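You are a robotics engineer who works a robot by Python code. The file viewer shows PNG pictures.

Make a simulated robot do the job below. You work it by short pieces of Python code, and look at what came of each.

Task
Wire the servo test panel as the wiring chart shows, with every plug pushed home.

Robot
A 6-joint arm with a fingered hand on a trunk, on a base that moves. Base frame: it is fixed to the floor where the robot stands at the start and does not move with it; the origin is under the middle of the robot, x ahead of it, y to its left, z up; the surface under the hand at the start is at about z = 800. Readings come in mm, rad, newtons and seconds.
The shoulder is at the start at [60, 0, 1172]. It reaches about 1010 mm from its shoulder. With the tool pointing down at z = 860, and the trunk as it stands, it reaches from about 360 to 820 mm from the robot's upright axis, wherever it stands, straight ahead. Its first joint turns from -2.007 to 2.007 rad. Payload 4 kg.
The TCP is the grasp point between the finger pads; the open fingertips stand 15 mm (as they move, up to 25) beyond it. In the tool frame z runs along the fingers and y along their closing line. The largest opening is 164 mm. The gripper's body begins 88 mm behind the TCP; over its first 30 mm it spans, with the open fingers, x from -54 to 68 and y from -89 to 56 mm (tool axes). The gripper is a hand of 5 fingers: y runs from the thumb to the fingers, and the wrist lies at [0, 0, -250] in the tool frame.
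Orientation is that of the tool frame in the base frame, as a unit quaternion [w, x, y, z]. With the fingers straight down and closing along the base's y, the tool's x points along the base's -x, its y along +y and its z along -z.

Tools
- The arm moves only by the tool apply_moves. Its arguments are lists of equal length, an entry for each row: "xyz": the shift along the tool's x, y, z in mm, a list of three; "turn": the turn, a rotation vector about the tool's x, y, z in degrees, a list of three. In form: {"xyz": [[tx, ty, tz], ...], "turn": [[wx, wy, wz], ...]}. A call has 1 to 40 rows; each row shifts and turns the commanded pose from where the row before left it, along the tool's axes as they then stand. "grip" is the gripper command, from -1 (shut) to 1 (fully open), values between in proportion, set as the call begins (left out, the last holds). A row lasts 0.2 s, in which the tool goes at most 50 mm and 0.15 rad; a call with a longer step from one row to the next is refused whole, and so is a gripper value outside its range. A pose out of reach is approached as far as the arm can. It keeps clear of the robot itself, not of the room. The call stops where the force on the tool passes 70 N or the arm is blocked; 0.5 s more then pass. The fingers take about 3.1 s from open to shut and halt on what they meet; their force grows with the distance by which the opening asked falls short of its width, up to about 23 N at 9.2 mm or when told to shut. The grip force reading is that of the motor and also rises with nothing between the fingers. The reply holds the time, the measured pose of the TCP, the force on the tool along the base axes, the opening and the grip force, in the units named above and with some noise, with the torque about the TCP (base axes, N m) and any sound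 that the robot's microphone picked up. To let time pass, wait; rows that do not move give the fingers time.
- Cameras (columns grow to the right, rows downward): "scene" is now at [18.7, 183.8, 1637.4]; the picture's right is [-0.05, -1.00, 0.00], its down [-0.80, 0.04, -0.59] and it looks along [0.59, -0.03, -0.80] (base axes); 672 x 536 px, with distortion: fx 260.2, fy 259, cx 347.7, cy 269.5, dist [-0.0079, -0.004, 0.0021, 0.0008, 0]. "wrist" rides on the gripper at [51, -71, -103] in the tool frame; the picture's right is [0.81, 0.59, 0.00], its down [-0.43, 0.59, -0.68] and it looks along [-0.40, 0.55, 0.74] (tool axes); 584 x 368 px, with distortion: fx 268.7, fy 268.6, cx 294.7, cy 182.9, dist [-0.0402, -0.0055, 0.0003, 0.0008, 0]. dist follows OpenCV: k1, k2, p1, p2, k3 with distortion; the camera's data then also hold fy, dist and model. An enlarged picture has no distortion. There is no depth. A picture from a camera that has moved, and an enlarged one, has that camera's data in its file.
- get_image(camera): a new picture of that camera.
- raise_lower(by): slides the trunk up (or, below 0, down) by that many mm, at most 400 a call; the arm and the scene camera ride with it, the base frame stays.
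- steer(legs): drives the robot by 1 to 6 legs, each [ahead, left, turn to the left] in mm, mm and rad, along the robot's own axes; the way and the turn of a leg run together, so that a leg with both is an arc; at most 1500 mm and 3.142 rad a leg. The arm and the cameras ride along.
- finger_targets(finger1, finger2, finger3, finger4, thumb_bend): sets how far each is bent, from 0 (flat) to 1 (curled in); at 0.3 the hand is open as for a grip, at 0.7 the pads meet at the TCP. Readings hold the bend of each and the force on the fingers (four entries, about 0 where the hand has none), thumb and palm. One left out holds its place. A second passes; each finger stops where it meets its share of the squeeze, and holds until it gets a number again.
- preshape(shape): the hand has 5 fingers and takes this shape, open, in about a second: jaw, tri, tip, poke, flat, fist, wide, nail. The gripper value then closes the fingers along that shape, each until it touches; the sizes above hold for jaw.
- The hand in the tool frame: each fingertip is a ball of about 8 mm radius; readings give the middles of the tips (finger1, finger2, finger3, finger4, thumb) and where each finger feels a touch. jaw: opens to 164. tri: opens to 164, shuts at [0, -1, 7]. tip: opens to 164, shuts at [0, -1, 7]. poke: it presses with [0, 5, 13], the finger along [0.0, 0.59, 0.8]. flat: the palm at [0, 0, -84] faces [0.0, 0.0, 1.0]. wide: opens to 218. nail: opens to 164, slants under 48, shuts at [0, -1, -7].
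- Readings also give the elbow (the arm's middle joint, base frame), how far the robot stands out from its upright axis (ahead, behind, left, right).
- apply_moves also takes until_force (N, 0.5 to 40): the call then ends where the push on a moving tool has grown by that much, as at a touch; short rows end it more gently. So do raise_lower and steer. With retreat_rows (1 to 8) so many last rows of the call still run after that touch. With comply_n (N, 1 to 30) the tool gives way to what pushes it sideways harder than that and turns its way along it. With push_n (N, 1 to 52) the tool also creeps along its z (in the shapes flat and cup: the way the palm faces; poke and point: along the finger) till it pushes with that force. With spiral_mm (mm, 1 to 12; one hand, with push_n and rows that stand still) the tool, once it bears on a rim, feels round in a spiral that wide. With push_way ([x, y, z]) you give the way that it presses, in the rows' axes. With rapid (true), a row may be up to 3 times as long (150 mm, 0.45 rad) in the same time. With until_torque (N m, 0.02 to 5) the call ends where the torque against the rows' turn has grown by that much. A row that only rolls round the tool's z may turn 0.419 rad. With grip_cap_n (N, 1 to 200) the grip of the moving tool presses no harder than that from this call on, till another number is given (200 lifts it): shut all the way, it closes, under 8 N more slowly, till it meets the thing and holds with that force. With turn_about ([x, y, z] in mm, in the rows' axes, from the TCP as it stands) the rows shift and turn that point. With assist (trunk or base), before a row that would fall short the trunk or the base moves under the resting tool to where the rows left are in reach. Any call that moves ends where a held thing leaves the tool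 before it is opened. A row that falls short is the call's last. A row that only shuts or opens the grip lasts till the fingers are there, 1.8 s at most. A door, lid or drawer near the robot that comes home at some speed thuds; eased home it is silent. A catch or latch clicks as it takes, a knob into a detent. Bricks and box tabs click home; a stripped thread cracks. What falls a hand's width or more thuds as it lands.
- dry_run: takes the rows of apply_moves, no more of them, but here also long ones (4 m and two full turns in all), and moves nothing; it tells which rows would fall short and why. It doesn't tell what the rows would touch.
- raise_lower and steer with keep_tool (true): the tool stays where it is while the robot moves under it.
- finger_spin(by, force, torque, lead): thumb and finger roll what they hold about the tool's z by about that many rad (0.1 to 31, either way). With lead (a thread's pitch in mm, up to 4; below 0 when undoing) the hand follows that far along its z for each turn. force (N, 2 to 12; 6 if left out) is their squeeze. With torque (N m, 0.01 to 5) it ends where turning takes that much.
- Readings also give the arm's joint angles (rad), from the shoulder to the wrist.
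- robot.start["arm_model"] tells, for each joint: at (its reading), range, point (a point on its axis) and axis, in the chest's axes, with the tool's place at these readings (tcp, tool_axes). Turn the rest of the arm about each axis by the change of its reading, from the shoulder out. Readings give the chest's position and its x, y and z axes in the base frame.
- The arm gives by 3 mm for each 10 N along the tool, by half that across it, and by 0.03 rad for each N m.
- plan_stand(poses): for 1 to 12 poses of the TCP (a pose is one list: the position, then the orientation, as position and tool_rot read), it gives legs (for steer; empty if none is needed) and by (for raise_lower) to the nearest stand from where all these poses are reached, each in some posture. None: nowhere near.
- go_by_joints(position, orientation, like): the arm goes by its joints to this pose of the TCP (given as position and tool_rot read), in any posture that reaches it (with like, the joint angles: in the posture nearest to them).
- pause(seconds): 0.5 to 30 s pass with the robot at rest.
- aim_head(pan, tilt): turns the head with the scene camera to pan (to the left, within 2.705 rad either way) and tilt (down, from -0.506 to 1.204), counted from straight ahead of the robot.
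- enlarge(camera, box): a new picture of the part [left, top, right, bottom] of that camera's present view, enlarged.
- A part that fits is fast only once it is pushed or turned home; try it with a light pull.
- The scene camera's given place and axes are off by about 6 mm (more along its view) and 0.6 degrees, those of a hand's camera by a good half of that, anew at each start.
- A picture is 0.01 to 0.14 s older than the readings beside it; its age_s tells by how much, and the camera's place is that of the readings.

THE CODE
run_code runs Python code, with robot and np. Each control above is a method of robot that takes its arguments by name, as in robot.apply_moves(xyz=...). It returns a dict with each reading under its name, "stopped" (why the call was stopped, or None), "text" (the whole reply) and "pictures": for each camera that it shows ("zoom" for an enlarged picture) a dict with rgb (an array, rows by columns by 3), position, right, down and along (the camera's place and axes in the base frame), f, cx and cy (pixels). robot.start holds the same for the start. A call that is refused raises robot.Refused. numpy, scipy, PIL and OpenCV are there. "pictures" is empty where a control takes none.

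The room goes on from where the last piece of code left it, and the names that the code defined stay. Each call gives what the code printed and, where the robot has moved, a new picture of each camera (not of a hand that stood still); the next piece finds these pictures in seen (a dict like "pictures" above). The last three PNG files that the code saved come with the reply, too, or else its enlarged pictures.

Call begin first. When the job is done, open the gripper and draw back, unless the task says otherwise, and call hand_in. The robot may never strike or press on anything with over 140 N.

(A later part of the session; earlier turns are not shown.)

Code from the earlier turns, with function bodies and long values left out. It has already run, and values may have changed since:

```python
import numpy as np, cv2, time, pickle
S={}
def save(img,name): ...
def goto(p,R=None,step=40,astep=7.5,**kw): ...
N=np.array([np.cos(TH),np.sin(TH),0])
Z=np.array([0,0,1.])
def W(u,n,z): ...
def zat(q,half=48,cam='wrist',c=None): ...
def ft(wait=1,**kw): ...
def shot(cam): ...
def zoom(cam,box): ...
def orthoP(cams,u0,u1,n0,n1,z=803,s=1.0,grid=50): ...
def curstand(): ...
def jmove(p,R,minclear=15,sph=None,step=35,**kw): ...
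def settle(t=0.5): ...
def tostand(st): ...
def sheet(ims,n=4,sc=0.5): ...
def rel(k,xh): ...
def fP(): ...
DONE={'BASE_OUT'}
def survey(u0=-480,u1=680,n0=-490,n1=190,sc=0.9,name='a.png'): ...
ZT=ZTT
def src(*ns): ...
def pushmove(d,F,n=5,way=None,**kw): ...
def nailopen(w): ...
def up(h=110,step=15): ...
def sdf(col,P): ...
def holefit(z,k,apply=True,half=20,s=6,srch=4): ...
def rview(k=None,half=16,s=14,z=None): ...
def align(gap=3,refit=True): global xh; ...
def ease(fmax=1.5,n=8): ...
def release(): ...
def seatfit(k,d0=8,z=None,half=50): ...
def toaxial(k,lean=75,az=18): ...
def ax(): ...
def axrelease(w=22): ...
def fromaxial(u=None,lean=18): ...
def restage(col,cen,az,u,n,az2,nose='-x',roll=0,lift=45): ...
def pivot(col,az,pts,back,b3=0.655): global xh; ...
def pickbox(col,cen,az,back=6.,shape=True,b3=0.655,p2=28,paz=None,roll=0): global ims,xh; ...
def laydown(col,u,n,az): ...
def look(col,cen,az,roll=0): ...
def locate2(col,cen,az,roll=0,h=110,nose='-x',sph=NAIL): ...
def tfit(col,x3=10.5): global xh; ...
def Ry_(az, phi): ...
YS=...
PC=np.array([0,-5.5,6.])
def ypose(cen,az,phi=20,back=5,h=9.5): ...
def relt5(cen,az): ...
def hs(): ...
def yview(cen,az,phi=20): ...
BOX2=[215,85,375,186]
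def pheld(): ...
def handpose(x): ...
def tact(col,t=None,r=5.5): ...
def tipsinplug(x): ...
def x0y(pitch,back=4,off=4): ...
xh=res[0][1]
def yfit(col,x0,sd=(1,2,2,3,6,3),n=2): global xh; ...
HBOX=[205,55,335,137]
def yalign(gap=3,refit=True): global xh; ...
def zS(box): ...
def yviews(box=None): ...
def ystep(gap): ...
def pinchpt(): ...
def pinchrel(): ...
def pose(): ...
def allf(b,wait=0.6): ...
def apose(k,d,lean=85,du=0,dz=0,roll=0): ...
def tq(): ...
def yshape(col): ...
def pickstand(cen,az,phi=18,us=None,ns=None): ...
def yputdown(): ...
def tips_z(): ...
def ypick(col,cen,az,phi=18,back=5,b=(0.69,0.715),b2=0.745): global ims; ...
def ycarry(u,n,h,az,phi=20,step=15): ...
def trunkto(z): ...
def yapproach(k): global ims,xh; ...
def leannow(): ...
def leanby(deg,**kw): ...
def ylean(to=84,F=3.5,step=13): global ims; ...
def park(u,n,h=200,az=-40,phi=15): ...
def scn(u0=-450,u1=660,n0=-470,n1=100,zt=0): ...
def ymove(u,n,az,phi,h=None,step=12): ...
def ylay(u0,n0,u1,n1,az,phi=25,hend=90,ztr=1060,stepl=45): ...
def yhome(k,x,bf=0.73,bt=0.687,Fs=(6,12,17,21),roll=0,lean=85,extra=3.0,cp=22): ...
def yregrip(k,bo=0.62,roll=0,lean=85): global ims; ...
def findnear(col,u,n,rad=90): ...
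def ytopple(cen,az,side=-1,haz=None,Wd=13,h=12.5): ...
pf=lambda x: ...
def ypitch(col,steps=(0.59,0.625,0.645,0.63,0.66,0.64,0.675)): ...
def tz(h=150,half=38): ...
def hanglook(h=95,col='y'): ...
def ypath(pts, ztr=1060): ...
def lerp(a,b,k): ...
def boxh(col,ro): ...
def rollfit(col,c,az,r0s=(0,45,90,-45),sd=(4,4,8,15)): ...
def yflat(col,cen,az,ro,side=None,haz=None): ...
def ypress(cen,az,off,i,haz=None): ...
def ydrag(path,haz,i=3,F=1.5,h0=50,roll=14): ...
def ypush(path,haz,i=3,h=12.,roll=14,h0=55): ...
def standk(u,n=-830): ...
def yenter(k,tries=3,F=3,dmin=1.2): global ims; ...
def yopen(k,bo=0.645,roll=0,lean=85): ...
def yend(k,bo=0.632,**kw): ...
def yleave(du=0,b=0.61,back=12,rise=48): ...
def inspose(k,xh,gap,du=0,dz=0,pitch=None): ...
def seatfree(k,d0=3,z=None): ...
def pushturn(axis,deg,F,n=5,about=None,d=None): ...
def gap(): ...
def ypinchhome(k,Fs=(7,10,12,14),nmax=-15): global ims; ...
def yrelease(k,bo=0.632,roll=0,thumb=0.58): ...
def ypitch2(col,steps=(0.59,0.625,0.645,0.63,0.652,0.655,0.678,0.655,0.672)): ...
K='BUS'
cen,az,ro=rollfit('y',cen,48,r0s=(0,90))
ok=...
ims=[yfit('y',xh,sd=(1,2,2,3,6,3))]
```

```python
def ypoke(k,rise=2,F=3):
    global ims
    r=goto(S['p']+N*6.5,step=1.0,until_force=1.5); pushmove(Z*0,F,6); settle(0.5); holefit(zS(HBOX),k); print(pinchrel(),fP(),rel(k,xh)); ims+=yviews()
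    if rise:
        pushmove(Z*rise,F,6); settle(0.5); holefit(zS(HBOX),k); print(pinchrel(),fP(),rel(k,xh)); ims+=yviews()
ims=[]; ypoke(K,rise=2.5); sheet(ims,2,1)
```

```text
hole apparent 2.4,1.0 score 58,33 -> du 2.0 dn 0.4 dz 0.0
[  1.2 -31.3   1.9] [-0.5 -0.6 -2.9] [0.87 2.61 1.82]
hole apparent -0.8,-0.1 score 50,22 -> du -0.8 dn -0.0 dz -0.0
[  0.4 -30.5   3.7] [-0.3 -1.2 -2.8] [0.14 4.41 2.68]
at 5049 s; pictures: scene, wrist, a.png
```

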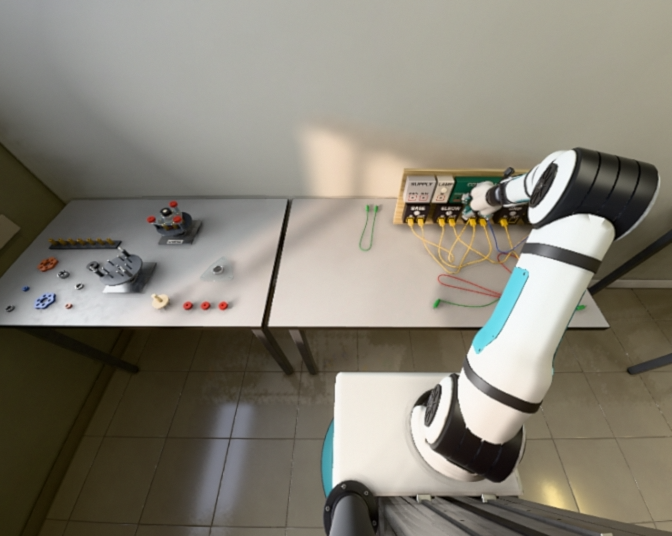

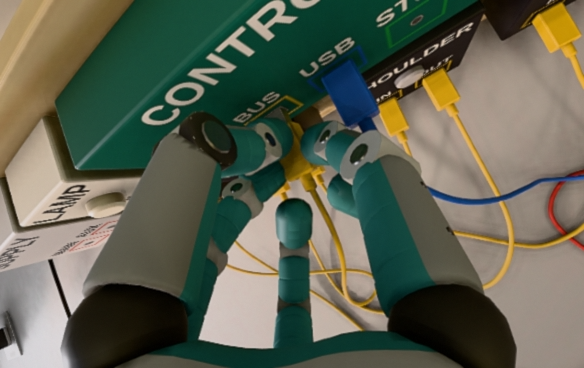

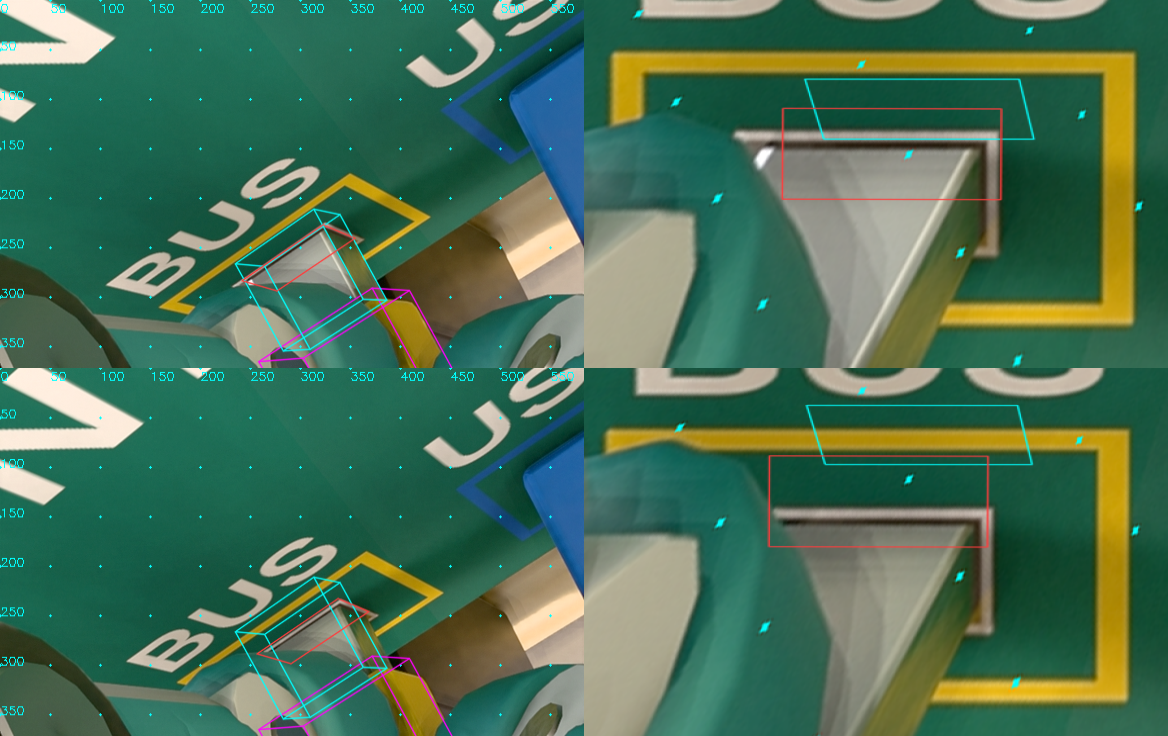

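```python
ylean(F=4); ims=ims[-1:]
ok=ypinchhome(K,Fs=(7,10,13,14,15),nmax=-15); print(ok)
if ok: yrelease(K)
sheet(ims,2,1)
```

```text
44 [  0.2 -30.6   4. ] [-0.4 -0.8 -3.4] [7.9, 0.1, 0.0, 7.9, 0.0, 0.0] [1.058, 0.332, 1.766]
57 [  0.4 -29.4   2.4] [-1.  -0.7 -3.5] [7.8, 0.0, 0.0, 8.6, 0.0, 0.0] [2.004, 0.422, 0.812]
70 [  0.7 -28.6   2.8] [ 0.1 -0.3 -2.9] [8.1, 0.1, 0.1, 8.8, 0.1, 0.0] [2.382, 0.698, 0.422]
83 [  0.4 -26.3   5.9] [ 0.3 -0.8 -3.5] [8.6, 0.0, 0.0, 8.4, 0.1, 0.0] [2.541, 1.002, 0.264]
7 [  1.6 -24.6   4.5] [-0.3 -0.  -7.2] [9.3, 0.0, 0.0, 9.8, 0.1, 0.1] 27.5
10 [  1.1 -22.9   4.2] [ -0.6   1.3 -10.1] [10.0, 0.0, 0.0, 10.9, 0.0, 0.0] 26.0
13 [  0.6 -23.2   4.5] [ -0.2   1.6 -11.7] [10.5, 0.0, 0.1, 11.4, 0.0, 0.0] 26.0
HEARD 5068.9 snap
14 [ -0.5 -18.2   4.3] [ -0.8   3.  -12.9] [14.2, 0.0, 0.0, 11.1, 0.0, 0.1] 26.0
home [ -0.5 -18.2   4.6] [ -0.9   1.7 -10.9]
True
open [0.0, 0.0, 0.0, 0.1, 0.1, 0.0] [-0.2  1.   0.1]
None
loc ['STOP'] du,dn,dz,dth [0.207 0.046 0.001 0.   ] sd [0.32 1.3  0.69] res 0.0
hole apparent -1.2,0.7 score 36,62 -> du -1.5 dn 0.8 dz 0.2
seat [11.6  0.9  0.1  0.4 -0.3  0.1] -40.8 of 12.0
at 5078 s; pictures: scene, wrist, a.png
```

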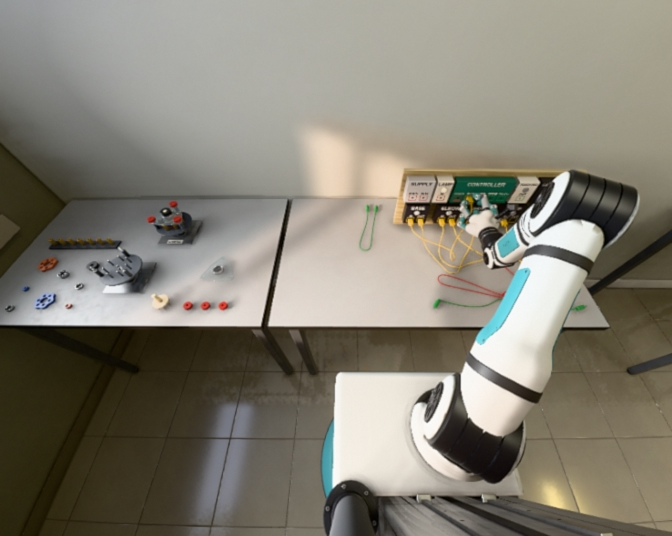

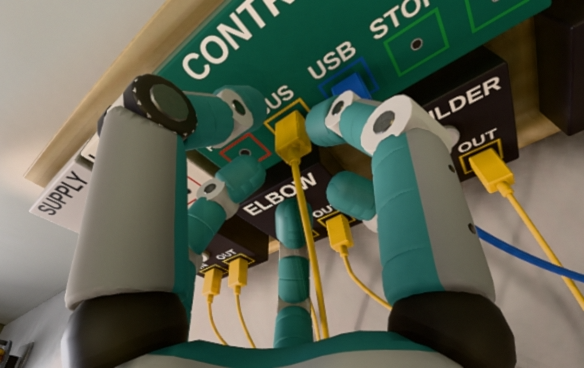

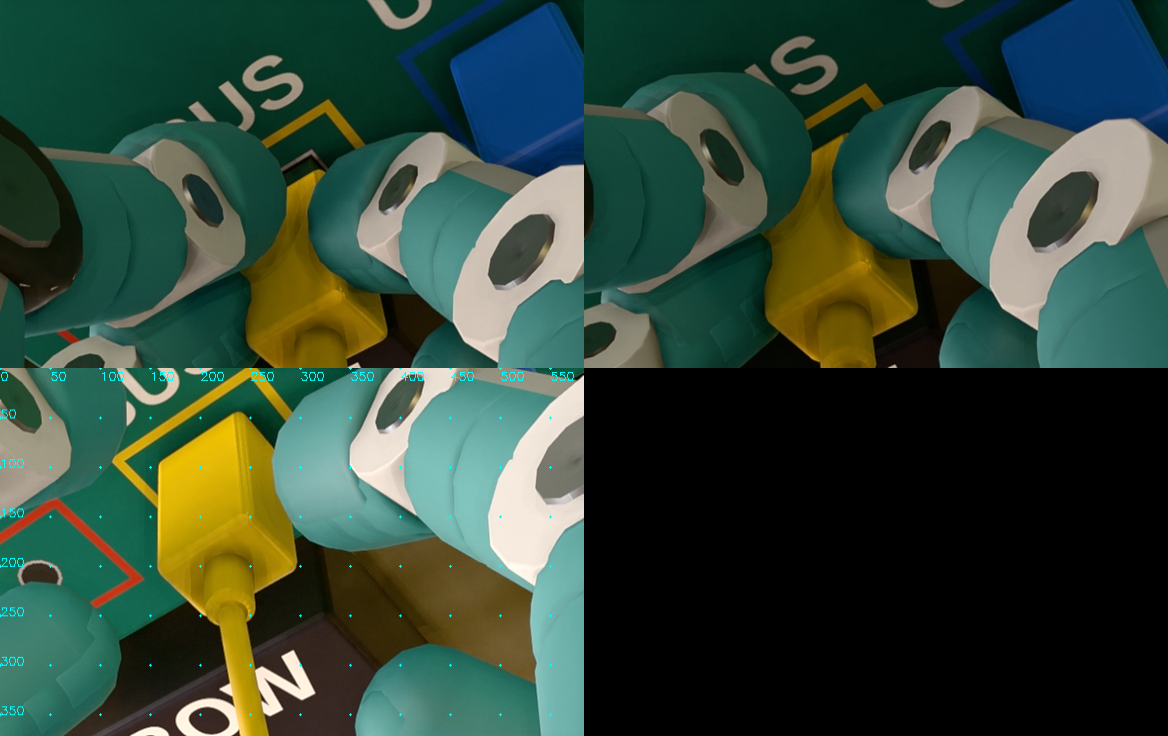

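```python
print(yleave(du=-4), sorted(DONE))
park(-250,-380,260,az=60,phi=10); yshape('g')
survey(-300,680,-490,190,sc=1.15); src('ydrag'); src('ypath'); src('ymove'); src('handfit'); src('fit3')
```

```text
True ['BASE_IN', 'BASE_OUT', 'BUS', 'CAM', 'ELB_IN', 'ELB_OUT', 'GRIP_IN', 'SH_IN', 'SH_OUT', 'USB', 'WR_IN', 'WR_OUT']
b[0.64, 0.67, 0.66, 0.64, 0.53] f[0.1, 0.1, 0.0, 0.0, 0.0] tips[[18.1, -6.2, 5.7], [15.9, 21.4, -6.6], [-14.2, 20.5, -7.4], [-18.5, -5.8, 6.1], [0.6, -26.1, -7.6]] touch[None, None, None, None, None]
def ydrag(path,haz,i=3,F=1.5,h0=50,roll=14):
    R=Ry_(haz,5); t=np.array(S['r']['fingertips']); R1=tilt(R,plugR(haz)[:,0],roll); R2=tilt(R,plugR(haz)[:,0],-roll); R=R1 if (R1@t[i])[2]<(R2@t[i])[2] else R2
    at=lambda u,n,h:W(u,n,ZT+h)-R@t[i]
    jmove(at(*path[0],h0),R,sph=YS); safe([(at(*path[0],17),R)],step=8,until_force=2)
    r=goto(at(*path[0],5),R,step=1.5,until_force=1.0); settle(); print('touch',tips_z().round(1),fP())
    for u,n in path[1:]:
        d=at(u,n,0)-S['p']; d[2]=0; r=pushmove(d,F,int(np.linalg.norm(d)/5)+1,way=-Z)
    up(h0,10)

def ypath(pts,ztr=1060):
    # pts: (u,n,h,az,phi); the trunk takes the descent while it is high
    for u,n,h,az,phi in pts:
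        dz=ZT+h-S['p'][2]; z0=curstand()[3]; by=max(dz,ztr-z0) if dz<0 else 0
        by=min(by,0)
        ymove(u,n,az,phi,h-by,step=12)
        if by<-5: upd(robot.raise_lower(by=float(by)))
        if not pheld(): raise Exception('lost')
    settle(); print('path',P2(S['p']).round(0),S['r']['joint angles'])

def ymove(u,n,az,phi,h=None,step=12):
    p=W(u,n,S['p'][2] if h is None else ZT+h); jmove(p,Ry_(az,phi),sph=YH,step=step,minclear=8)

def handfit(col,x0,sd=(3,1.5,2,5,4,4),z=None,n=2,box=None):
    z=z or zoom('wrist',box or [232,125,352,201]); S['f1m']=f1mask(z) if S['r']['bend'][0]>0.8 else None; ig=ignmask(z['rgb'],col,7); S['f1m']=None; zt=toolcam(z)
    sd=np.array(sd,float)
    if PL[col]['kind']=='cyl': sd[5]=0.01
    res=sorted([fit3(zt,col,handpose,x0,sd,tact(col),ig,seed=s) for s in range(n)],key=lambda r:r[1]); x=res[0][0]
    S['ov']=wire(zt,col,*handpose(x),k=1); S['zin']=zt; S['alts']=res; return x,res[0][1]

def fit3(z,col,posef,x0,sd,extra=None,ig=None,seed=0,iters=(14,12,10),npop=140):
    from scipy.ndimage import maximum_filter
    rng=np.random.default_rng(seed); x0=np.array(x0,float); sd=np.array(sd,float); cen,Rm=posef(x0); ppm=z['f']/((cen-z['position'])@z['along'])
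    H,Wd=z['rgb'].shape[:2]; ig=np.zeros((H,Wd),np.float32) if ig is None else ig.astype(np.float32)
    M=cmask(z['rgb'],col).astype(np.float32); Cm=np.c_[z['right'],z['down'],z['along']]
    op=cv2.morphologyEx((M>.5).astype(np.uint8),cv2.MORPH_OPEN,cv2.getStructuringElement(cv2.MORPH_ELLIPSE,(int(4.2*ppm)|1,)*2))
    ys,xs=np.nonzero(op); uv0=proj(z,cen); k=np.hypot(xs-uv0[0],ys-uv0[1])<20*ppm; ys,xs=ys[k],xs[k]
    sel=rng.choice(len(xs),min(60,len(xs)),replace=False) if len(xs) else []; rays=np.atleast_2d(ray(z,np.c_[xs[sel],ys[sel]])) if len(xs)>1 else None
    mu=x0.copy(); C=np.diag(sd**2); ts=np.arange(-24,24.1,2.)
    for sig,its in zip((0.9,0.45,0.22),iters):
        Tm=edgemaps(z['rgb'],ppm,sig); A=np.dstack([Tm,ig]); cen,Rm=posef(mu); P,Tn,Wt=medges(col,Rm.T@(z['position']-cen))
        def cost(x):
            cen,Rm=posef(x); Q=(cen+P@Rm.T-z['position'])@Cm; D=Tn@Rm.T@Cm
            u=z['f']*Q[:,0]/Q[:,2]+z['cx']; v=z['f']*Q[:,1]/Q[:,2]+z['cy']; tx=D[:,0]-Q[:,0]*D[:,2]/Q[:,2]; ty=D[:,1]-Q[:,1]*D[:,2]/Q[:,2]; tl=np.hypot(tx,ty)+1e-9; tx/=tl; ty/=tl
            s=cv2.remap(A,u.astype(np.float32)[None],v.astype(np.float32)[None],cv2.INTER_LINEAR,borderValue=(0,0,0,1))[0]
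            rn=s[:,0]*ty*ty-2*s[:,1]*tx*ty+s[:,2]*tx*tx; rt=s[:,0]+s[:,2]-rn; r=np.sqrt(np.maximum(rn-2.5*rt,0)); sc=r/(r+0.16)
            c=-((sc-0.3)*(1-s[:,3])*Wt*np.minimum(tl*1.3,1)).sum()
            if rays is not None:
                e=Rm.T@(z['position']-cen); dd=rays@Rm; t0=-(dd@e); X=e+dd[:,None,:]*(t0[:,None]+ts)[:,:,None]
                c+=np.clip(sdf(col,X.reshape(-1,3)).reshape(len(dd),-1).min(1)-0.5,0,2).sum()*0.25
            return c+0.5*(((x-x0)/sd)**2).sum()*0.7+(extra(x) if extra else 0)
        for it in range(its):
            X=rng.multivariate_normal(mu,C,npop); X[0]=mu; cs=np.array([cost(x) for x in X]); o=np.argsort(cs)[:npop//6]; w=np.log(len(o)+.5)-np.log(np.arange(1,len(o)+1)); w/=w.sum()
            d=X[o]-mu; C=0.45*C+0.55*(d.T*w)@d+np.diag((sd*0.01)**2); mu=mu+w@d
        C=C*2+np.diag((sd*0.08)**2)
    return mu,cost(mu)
at 5107 s; pictures: scene, wrist, a.png
```

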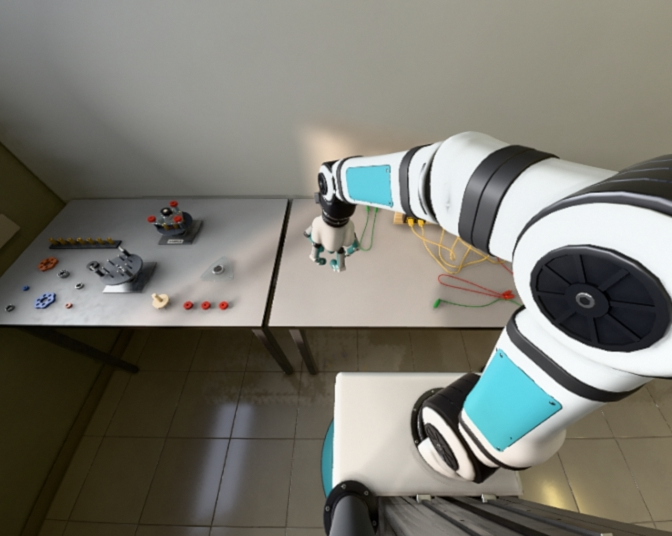

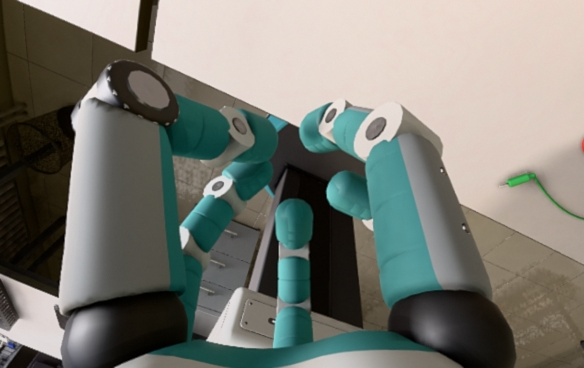

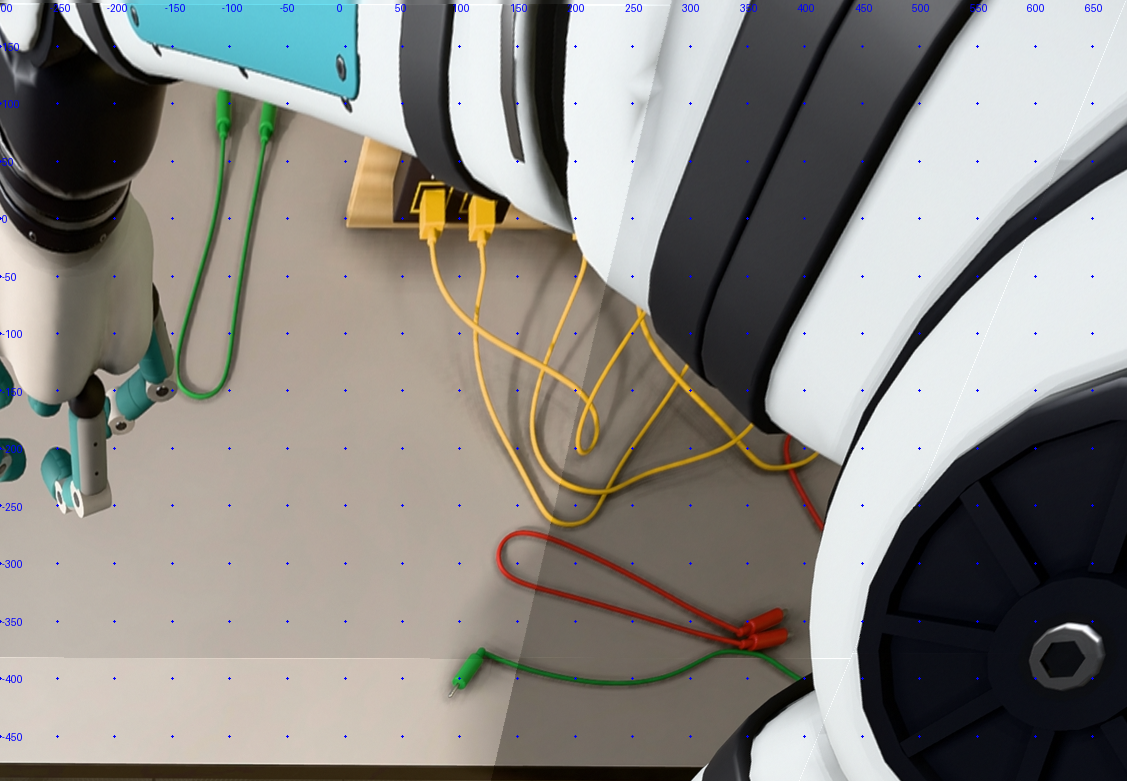

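```python
ydrag([(-126,-132),(-130,-280),(-150,-405)],55,i=3,F=1.5)
park(-330,-330,200,az=70,phi=10)
survey(-330,300,-490,190,sc=1.3)
```

```text
touch [21.  29.9 23.5 10.8 31.4] [0.1 0.4 0.4]
at 5128 s; pictures: scene, wrist, a.png
```

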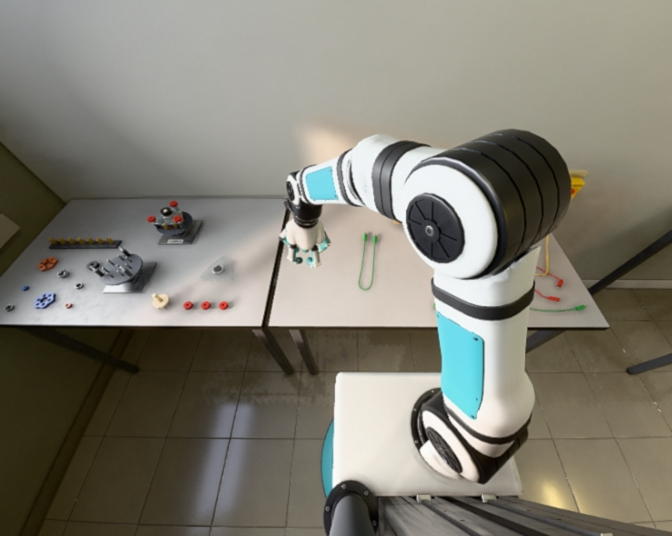

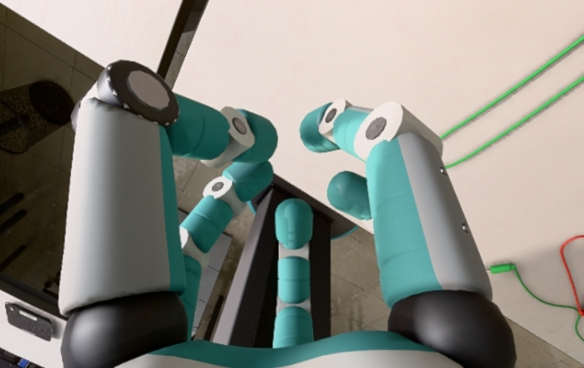

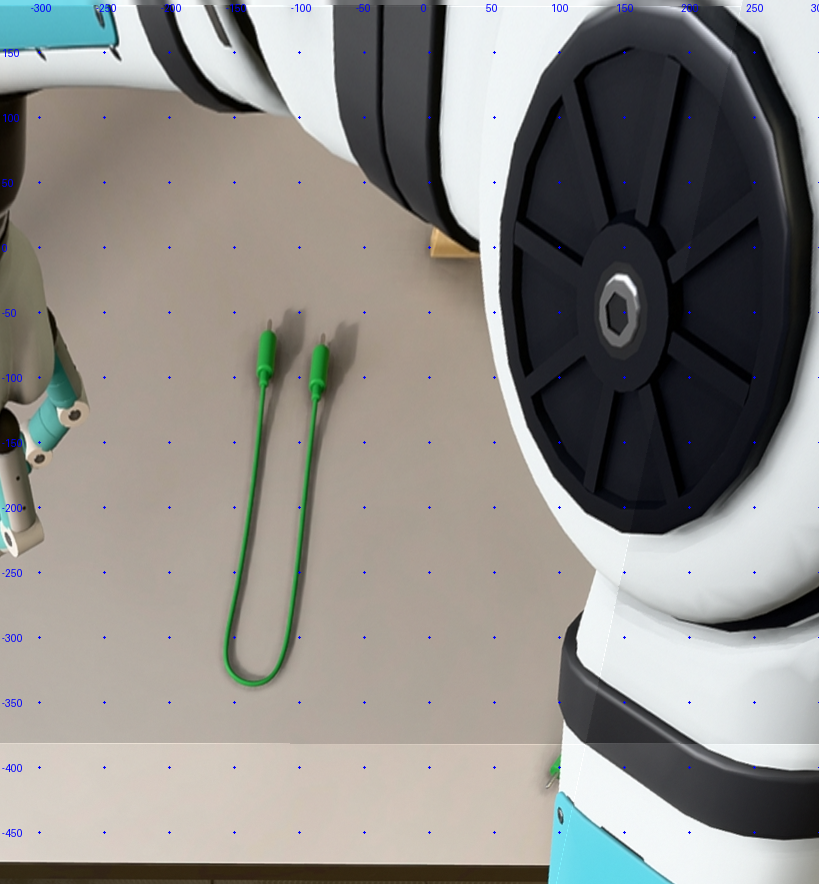

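```python
cen,az=findnear('g',-84,-90,rad=30)
park(-200,-330,220,az=-90,phi=10) if False else None
print(curstand(),S['r']['joint angles'])
st=pickstand(cen,az,us=[170,220]); print(st)
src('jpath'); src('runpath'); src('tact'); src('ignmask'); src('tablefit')
```

```text
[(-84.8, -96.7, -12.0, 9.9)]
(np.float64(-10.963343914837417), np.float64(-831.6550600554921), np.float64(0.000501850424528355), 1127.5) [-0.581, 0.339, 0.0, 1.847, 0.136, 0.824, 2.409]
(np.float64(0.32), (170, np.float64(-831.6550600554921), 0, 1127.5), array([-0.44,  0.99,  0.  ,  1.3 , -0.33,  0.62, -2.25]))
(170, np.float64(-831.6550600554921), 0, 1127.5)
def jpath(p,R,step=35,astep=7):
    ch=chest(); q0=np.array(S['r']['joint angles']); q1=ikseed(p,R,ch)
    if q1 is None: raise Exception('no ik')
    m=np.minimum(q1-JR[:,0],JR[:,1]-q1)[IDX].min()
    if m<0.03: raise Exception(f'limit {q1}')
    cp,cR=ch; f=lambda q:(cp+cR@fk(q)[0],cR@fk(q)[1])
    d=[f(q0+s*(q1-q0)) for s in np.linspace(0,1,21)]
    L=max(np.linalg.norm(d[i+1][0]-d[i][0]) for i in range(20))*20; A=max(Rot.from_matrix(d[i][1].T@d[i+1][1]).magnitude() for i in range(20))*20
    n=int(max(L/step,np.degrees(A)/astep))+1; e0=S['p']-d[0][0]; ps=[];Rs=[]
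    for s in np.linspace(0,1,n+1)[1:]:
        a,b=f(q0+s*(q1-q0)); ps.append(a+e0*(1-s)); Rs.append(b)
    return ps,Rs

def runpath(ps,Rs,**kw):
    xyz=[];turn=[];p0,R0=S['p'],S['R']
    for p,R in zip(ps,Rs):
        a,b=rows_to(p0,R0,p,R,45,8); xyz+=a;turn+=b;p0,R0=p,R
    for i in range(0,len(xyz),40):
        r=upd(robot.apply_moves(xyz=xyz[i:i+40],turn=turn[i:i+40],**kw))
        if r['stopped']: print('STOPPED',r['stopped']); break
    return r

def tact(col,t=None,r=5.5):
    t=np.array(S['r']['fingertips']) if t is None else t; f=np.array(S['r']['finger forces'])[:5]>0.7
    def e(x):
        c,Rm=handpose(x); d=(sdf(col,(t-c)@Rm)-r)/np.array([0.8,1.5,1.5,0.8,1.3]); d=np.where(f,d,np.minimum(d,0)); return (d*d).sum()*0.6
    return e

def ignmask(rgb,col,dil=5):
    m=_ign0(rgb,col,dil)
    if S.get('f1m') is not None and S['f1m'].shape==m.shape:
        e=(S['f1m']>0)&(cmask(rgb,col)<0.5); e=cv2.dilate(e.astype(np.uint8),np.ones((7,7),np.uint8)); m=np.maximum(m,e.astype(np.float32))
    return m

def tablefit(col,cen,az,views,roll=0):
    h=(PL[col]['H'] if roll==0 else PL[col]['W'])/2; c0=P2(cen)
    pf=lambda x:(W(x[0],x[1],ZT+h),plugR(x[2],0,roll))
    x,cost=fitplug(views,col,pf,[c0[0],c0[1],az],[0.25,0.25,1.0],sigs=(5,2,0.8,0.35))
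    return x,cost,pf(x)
at 5128 s; pictures: 6091_zoom.png
```

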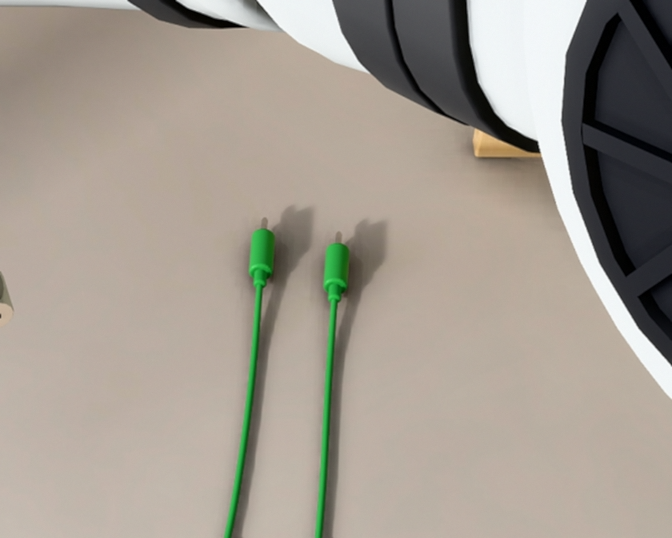

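```python
park(-250,-280,220,az=-25,phi=12); print(S['r']['joint angles'])
tostand(st); K='TOUCH'; S['np']=0; S['holding']=True
ok=ypick('g',W(-84.5,-92,ZT+6.4),-6,back=6,b=(0.70,0.725),b2=0.735); print(ok,gap())
if ok: ims.append(yfit('g',x0y(18,6,4),sd=(1,2,2,3,6,3)))
sheet(ims,2,1)
```

```text
[-0.527, 0.333, 0.0, 1.808, -0.215, 0.883, -2.054]
table pose [-91.8 -92.6  -6.2] 14.8 [-91.7 -92.3  -6.1  -0. ] -40.2
pre [[-7.0, -15.3, 13.1], [-7.2, 15.3, 13.6]] [0.1, 0.1, 0.0, 0.0, 0.1, 0.0]
down [[-5.8, -14.4, 11.6], [-34.8, -15.1, 16.1], [-34.0, 15.0, 17.2], [-5.0, 15.9, 11.5], [10.2, -0.1, 31.4]] [-0.5  1.7 -0.4] [0.0, 0.0, 0.0, 1.0, 0.0, 0.1]
hover [12.  16.  17.1 11.4 31.3] [-0.   0.3  0.1]
shut [[-7.0, -11.1, 11.0], [-6.8, 12.3, 11.2]] [ 0.8  6.6 -0.5] [7.7, 0.0, 0.0, 6.0, 0.0, 0.0]
shut [[-7.9, -12.2, 10.3], [-6.9, 10.9, 9.9]] [-0.3  4.3  0.5] [4.1, 0.0, 0.0, 4.7, 0.1, 0.0]
up [-0.1  0.2  0.2] b[0.67, 0.66, 0.66, 0.67, 0.53] f[2.7, 0.1, 0.0, 2.6, 0.0] tips[[12.4, -3.1, 8.6], [15.9, 21.4, -6.6], [-14.2, 20.5, -7.4], [-10.5, -1.4, 8.1], [0.6, -26.1, -7.6]] touch[[-6.5, 1.3, 1.3], None, None, [5.8, -1.0, 2.2], None]
b[0.67, 0.66, 0.66, 0.68, 0.53] f[6.0, 0.0, 0.0, 5.9, 0.0] tips[[11.3, -2.2, 8.1], [15.9, 21.4, -6.6], [-14.2, 20.5, -7.4], [-10.5, -1.4, 8.1], [0.6, -26.1, -7.6]] touch[[-5.8, 0.5, 0.5], None, None, [5.0, 0.1, 0.9], None]
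True 21.8
xh [-0.1 -6.2 14.3  2.8 21.1  0. ] -24.4 [[-0.1, -6.1, 14.4, 2.9, 21.2, 0.0]] [[-6.5, -11.1, 4.4], [-34.0, -14.4, 9.6], [-32.0, 15.7, 10.7], [-6.2, 10.7, 4.1], [10.7, -1.3, 27.7]]
at 5162 s; pictures: scene, wrist, a.png
```

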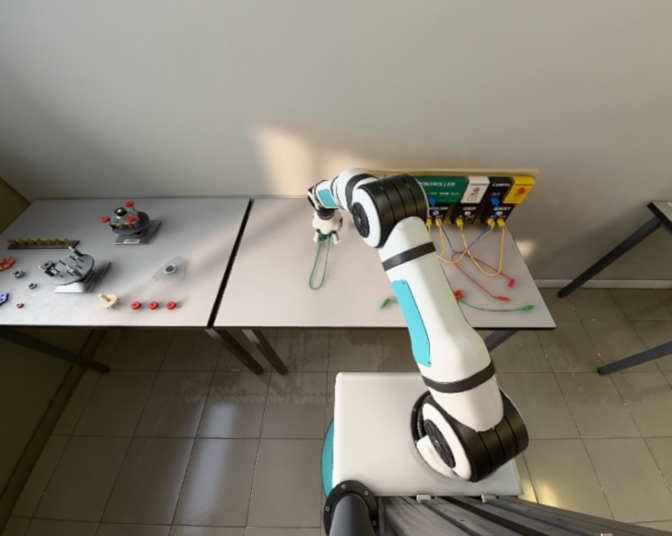

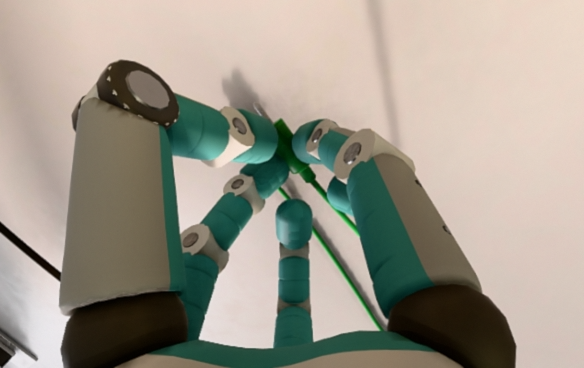

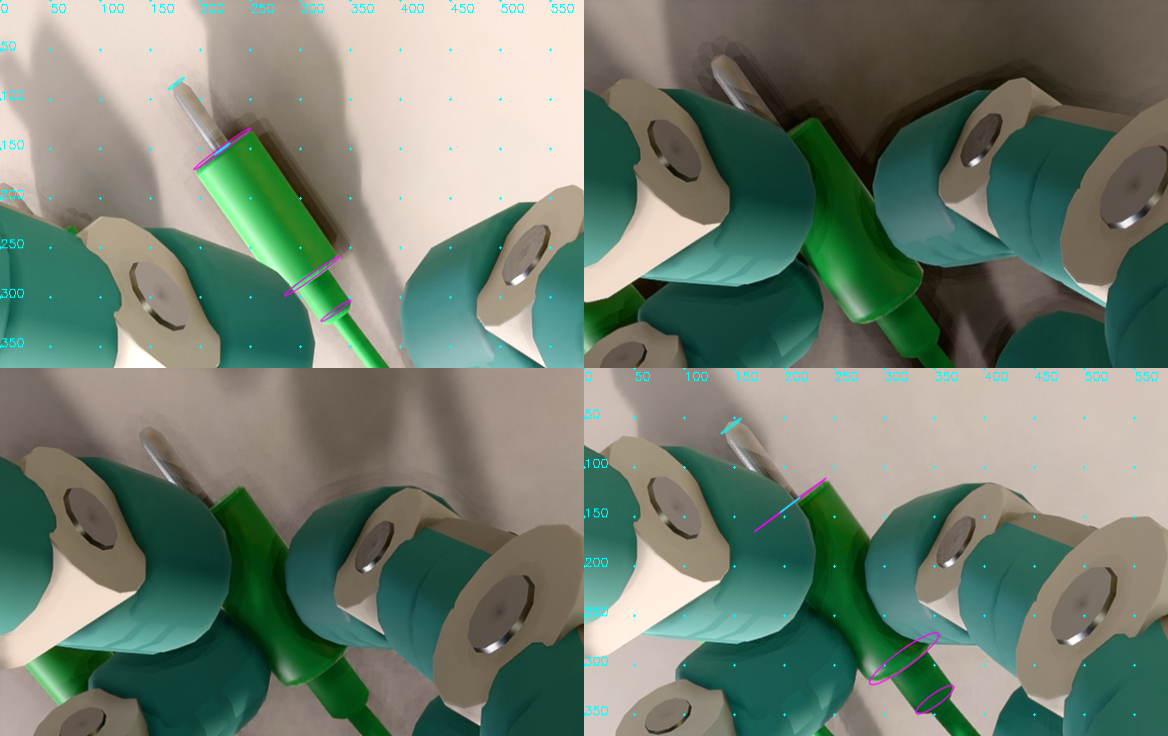

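```python
ims=[]; settle(3.0); print(hs(),gap()); ims.append(zoom('wrist',BOX2)['rgb'])
for b in (0.59,0.625,0.645,0.63,0.652):
    if not pheld(): break
    ft(thumb_bend=b,wait=0.5); print(b,S['r']['finger forces'],S['r']['fingertips'][4],gap())
    if b>0.64: ims.append(zoom('wrist',BOX2)['rgb'])
if pheld(): ims.append(yfit('g',x0y(30,6,4),sd=(1,2,2,3,10,3)))
sheet(ims,2,1)
```

```text
b[0.67, 0.66, 0.66, 0.68, 0.53] f[5.8, 0.0, 0.0, 6.0, 0.1] tips[[11.3, -2.2, 8.1], [15.9, 21.4, -6.6], [-14.2, 20.5, -7.4], [-10.5, -1.4, 8.1], [0.6, -26.1, -7.6]] touch[[-5.1, 0.8, 1.1], None, None, [4.9, 1.1, 0.7], None] 21.8
0.59 [5.9, 0.0, 0.0, 5.9, 0.0, 0.0] [-0.7, -28.9, 5.3] 21.8
0.625 [5.6, 0.0, 0.0, 5.6, 0.4, 0.0] [-0.5, -22.7, 5.7] 22.0
0.645 [0.1, 0.1, 0.0, 0.1, 0.0, 0.0] [-0.1, -20.2, 7.3] 12.1
at 5170 s; pictures: scene, wrist, a.png
```

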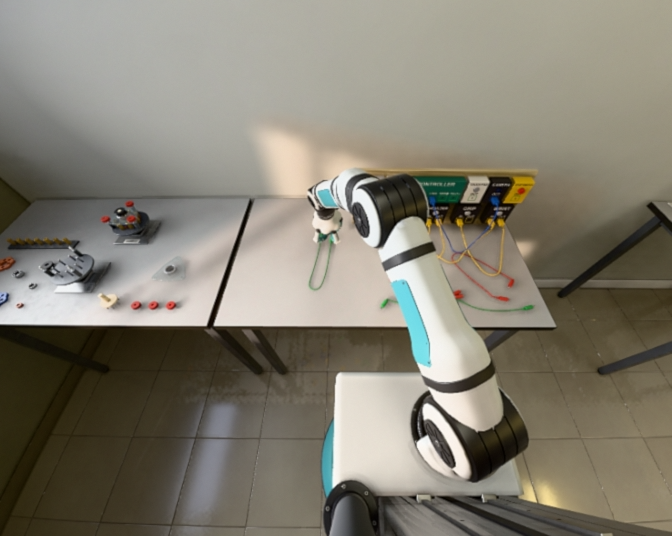

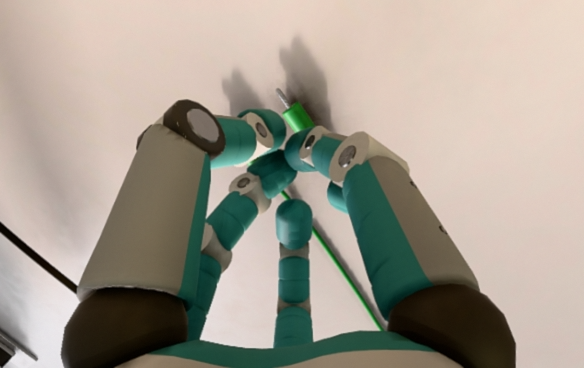

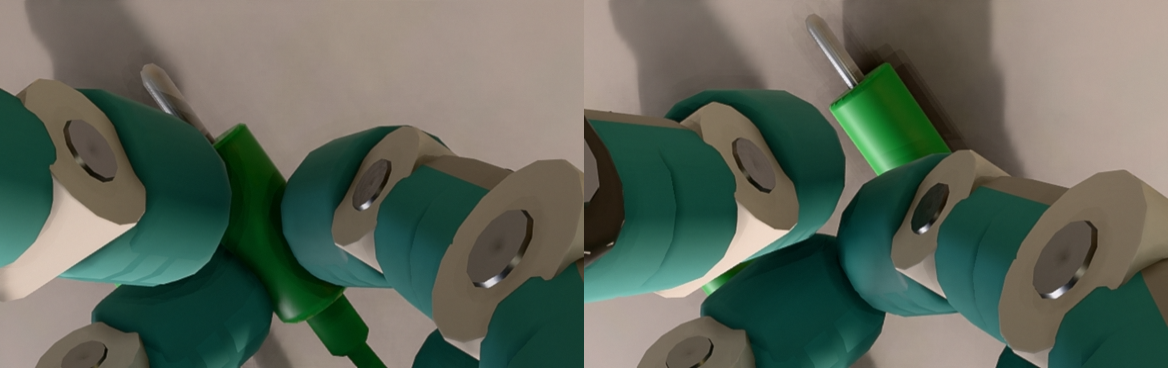

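```python
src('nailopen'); print(YS,PC); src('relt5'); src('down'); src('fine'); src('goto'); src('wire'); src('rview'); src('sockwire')
up(90)
def cshape(w=30):
    nailopen(w)
    for k in range(6):
        ft(finger1=0.645,finger4=0.645,wait=0.5)
        if min(S['r']['bend'][0],S['r']['bend'][3])>0.63 and k>1: break
    print(hs())
cshape(30)
cen=W(-88,-90,ZT+6.4); p,R=yview(cen,-6,28); jmove(p+Z*5,R,sph=YS,minclear=8); settle(0.8)
z=zat(cen,100); save(orthoP([shot('wrist'),z],-170,-10,-170,-10,ZT+6.4,5),'b.png')
```

```text
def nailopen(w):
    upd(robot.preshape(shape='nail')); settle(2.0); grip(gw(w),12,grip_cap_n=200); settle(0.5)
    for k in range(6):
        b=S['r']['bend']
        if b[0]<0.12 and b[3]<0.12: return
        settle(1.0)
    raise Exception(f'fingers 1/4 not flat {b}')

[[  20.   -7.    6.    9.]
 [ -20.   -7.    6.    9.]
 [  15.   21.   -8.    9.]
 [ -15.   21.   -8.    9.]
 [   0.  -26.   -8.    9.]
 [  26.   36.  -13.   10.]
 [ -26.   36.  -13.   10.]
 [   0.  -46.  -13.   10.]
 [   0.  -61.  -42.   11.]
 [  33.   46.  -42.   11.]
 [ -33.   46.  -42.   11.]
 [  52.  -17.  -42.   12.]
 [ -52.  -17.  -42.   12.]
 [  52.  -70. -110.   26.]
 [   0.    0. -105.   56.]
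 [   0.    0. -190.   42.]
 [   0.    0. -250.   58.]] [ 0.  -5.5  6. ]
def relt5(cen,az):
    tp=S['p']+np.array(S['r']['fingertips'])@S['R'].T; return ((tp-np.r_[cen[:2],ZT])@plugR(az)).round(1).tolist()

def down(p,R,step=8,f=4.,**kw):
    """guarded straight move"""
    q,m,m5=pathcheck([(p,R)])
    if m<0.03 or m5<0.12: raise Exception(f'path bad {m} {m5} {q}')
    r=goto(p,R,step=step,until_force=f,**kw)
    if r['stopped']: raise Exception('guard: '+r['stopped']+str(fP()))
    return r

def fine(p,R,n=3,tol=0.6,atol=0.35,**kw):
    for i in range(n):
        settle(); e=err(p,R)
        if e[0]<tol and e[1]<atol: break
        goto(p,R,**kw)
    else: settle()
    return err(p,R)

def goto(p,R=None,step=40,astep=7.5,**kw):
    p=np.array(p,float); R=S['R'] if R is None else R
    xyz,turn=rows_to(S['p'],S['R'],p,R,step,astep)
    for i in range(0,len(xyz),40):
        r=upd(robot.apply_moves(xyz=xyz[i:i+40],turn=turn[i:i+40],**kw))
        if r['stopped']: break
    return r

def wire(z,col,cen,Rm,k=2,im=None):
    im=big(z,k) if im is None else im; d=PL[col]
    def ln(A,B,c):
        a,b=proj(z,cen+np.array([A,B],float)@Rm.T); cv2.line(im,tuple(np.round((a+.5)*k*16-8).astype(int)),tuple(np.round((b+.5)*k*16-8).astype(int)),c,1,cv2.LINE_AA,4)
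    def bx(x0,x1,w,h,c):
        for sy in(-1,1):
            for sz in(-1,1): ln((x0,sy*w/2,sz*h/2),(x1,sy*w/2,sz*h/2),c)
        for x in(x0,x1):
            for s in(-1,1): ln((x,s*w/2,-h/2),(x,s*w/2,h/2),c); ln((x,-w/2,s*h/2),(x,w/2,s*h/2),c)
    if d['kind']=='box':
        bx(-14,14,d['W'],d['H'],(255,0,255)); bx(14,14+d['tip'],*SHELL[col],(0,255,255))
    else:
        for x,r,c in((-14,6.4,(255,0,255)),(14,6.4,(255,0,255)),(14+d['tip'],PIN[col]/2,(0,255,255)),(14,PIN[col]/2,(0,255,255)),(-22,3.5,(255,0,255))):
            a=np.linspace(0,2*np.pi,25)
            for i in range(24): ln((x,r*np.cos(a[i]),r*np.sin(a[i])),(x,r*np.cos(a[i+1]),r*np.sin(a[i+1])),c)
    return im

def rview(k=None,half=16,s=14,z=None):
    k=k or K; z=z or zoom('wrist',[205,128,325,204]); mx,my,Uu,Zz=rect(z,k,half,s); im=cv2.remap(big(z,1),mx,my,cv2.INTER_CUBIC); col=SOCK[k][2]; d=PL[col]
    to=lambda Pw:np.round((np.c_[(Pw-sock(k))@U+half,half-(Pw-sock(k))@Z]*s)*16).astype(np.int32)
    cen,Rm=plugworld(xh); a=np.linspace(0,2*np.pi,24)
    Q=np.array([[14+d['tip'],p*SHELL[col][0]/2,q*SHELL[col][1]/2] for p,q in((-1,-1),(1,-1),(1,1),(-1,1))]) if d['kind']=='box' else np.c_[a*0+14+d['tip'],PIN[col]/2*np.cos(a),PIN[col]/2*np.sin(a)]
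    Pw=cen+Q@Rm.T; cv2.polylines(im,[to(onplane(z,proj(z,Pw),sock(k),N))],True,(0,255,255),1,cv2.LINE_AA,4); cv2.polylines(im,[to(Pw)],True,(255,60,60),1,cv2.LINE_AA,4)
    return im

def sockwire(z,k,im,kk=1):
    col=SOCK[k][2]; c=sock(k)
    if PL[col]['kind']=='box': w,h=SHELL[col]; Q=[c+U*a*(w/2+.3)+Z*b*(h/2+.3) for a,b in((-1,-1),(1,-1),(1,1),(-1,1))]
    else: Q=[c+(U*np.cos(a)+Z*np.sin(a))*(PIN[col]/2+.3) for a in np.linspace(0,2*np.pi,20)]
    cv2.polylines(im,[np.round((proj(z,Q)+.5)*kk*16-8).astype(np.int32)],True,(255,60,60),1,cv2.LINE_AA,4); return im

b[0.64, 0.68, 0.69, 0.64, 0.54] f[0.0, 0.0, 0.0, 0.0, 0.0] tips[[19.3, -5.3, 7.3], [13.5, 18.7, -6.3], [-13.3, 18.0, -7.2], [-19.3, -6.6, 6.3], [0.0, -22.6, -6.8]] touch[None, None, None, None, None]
at 5187 s; pictures: scene, wrist, b.png
```

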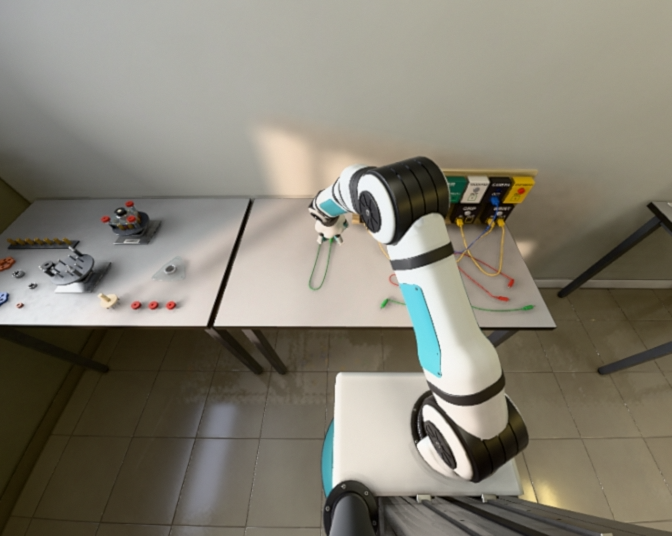

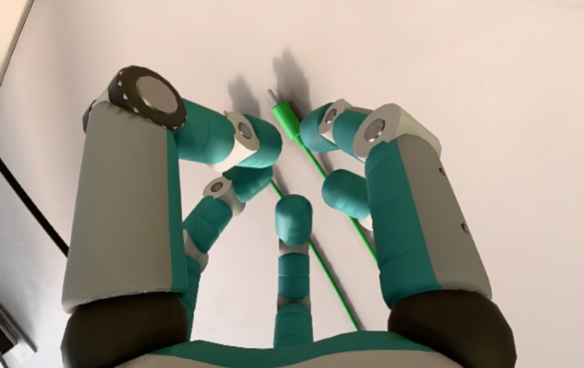

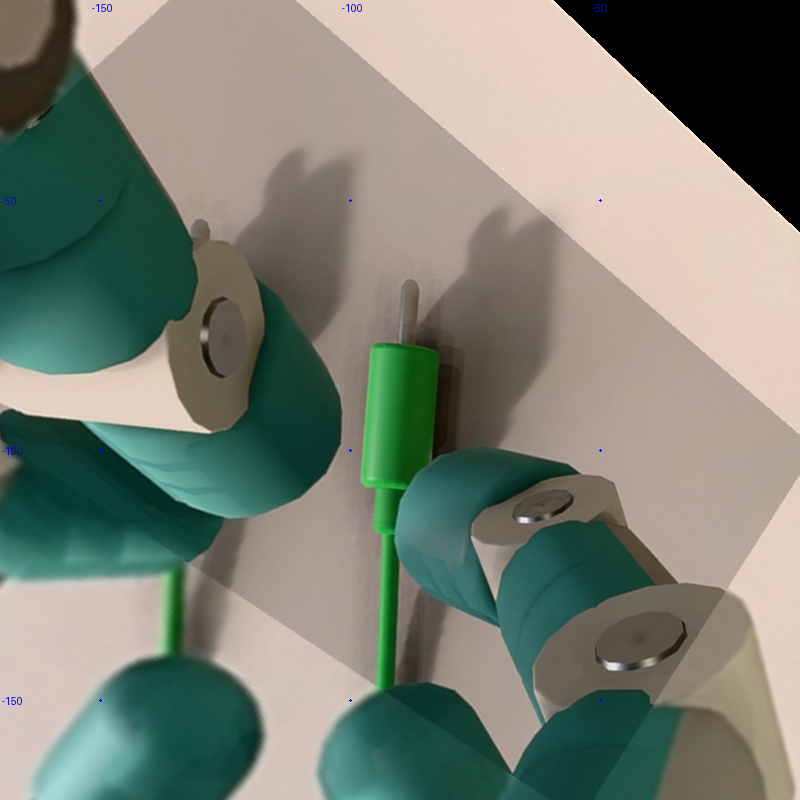

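```python
S['holding']=True
try:
    ok=ypick('g',W(-90,-93,ZT+6.4),-4,phi=27,back=6,b=(0.70,0.73),b2=0.74); print(ok,gap())
    if ok: ims.append(yfit('g',x0y(28,6,3),sd=(1,2,2,3,6,3)))
except Exception as e: print('EXC',e)
sheet(ims,2,1)
```

```text
table pose [-91.6 -95.   -6.7] 24.5 [-91.7 -94.7  -5.1  -0.1] -31.2
pre [[-6.1, -13.9, 12.2], [-5.8, 16.3, 13.1]] [0.0, 0.0, 0.0, 0.0, 0.1, 0.0]
down [[-5.6, -13.4, 11.2], [-32.5, -12.4, 11.3], [-32.1, 14.4, 12.4], [-5.5, 15.9, 10.7], [4.1, 0.9, 30.6]] [-0.2  1.   0.2] [1.1, 0.0, 0.1, 0.0, 0.0, 0.0]
hover [10.8 12.2 13.3 11.6 31.5] [ 0.3  0.3 -0.3]
shut [[-5.0, -11.8, 10.3], [-5.7, 10.1, 10.0]] [ 0.5  4.9 -0. ] [9.4, 0.0, 0.0, 8.3, 0.0, 0.0]
shut [[-4.7, -12.2, 8.7], [-5.2, 10.3, 10.0]] [0.8 3.1 0.7] [6.1, 0.0, 0.1, 4.5, 0.0, 0.1]
up [0.5 0.2 0.1] b[0.67, 0.68, 0.69, 0.68, 0.54] f[3.5, 0.0, 0.0, 3.5, 0.0] tips[[12.3, -1.9, 9.1], [13.5, 18.7, -6.3], [-13.3, 18.0, -7.2], [-11.2, -1.6, 8.1], [0.0, -22.6, -6.8]] touch[[-6.1, 0.0, 0.5], None, None, [6.3, 0.4, 2.1], None]
b[0.67, 0.68, 0.69, 0.69, 0.54] f[6.1, 0.0, 0.1, 6.1, 0.0] tips[[11.9, -2.6, 8.5], [13.5, 18.7, -6.3], [-13.3, 18.0, -7.2], [-9.1, -0.5, 6.7], [0.0, -22.6, -6.8]] touch[[-6.0, 1.8, 2.0], None, None, [4.1, -0.9, 3.2], None]
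True 21.0
xh [ 0.6 -4.5 14.1  1.9 25.5  0. ] -23.7 [[0.6, -4.6, 14.1, 2.0, 25.5, 0.0]] [[-4.6, -11.2, 4.3], [-30.2, -11.9, 8.5], [-29.0, 14.9, 9.6], [-6.5, 9.9, 5.0], [7.3, 0.3, 26.7]]
at 5208 s; pictures: scene, wrist, a.png
```

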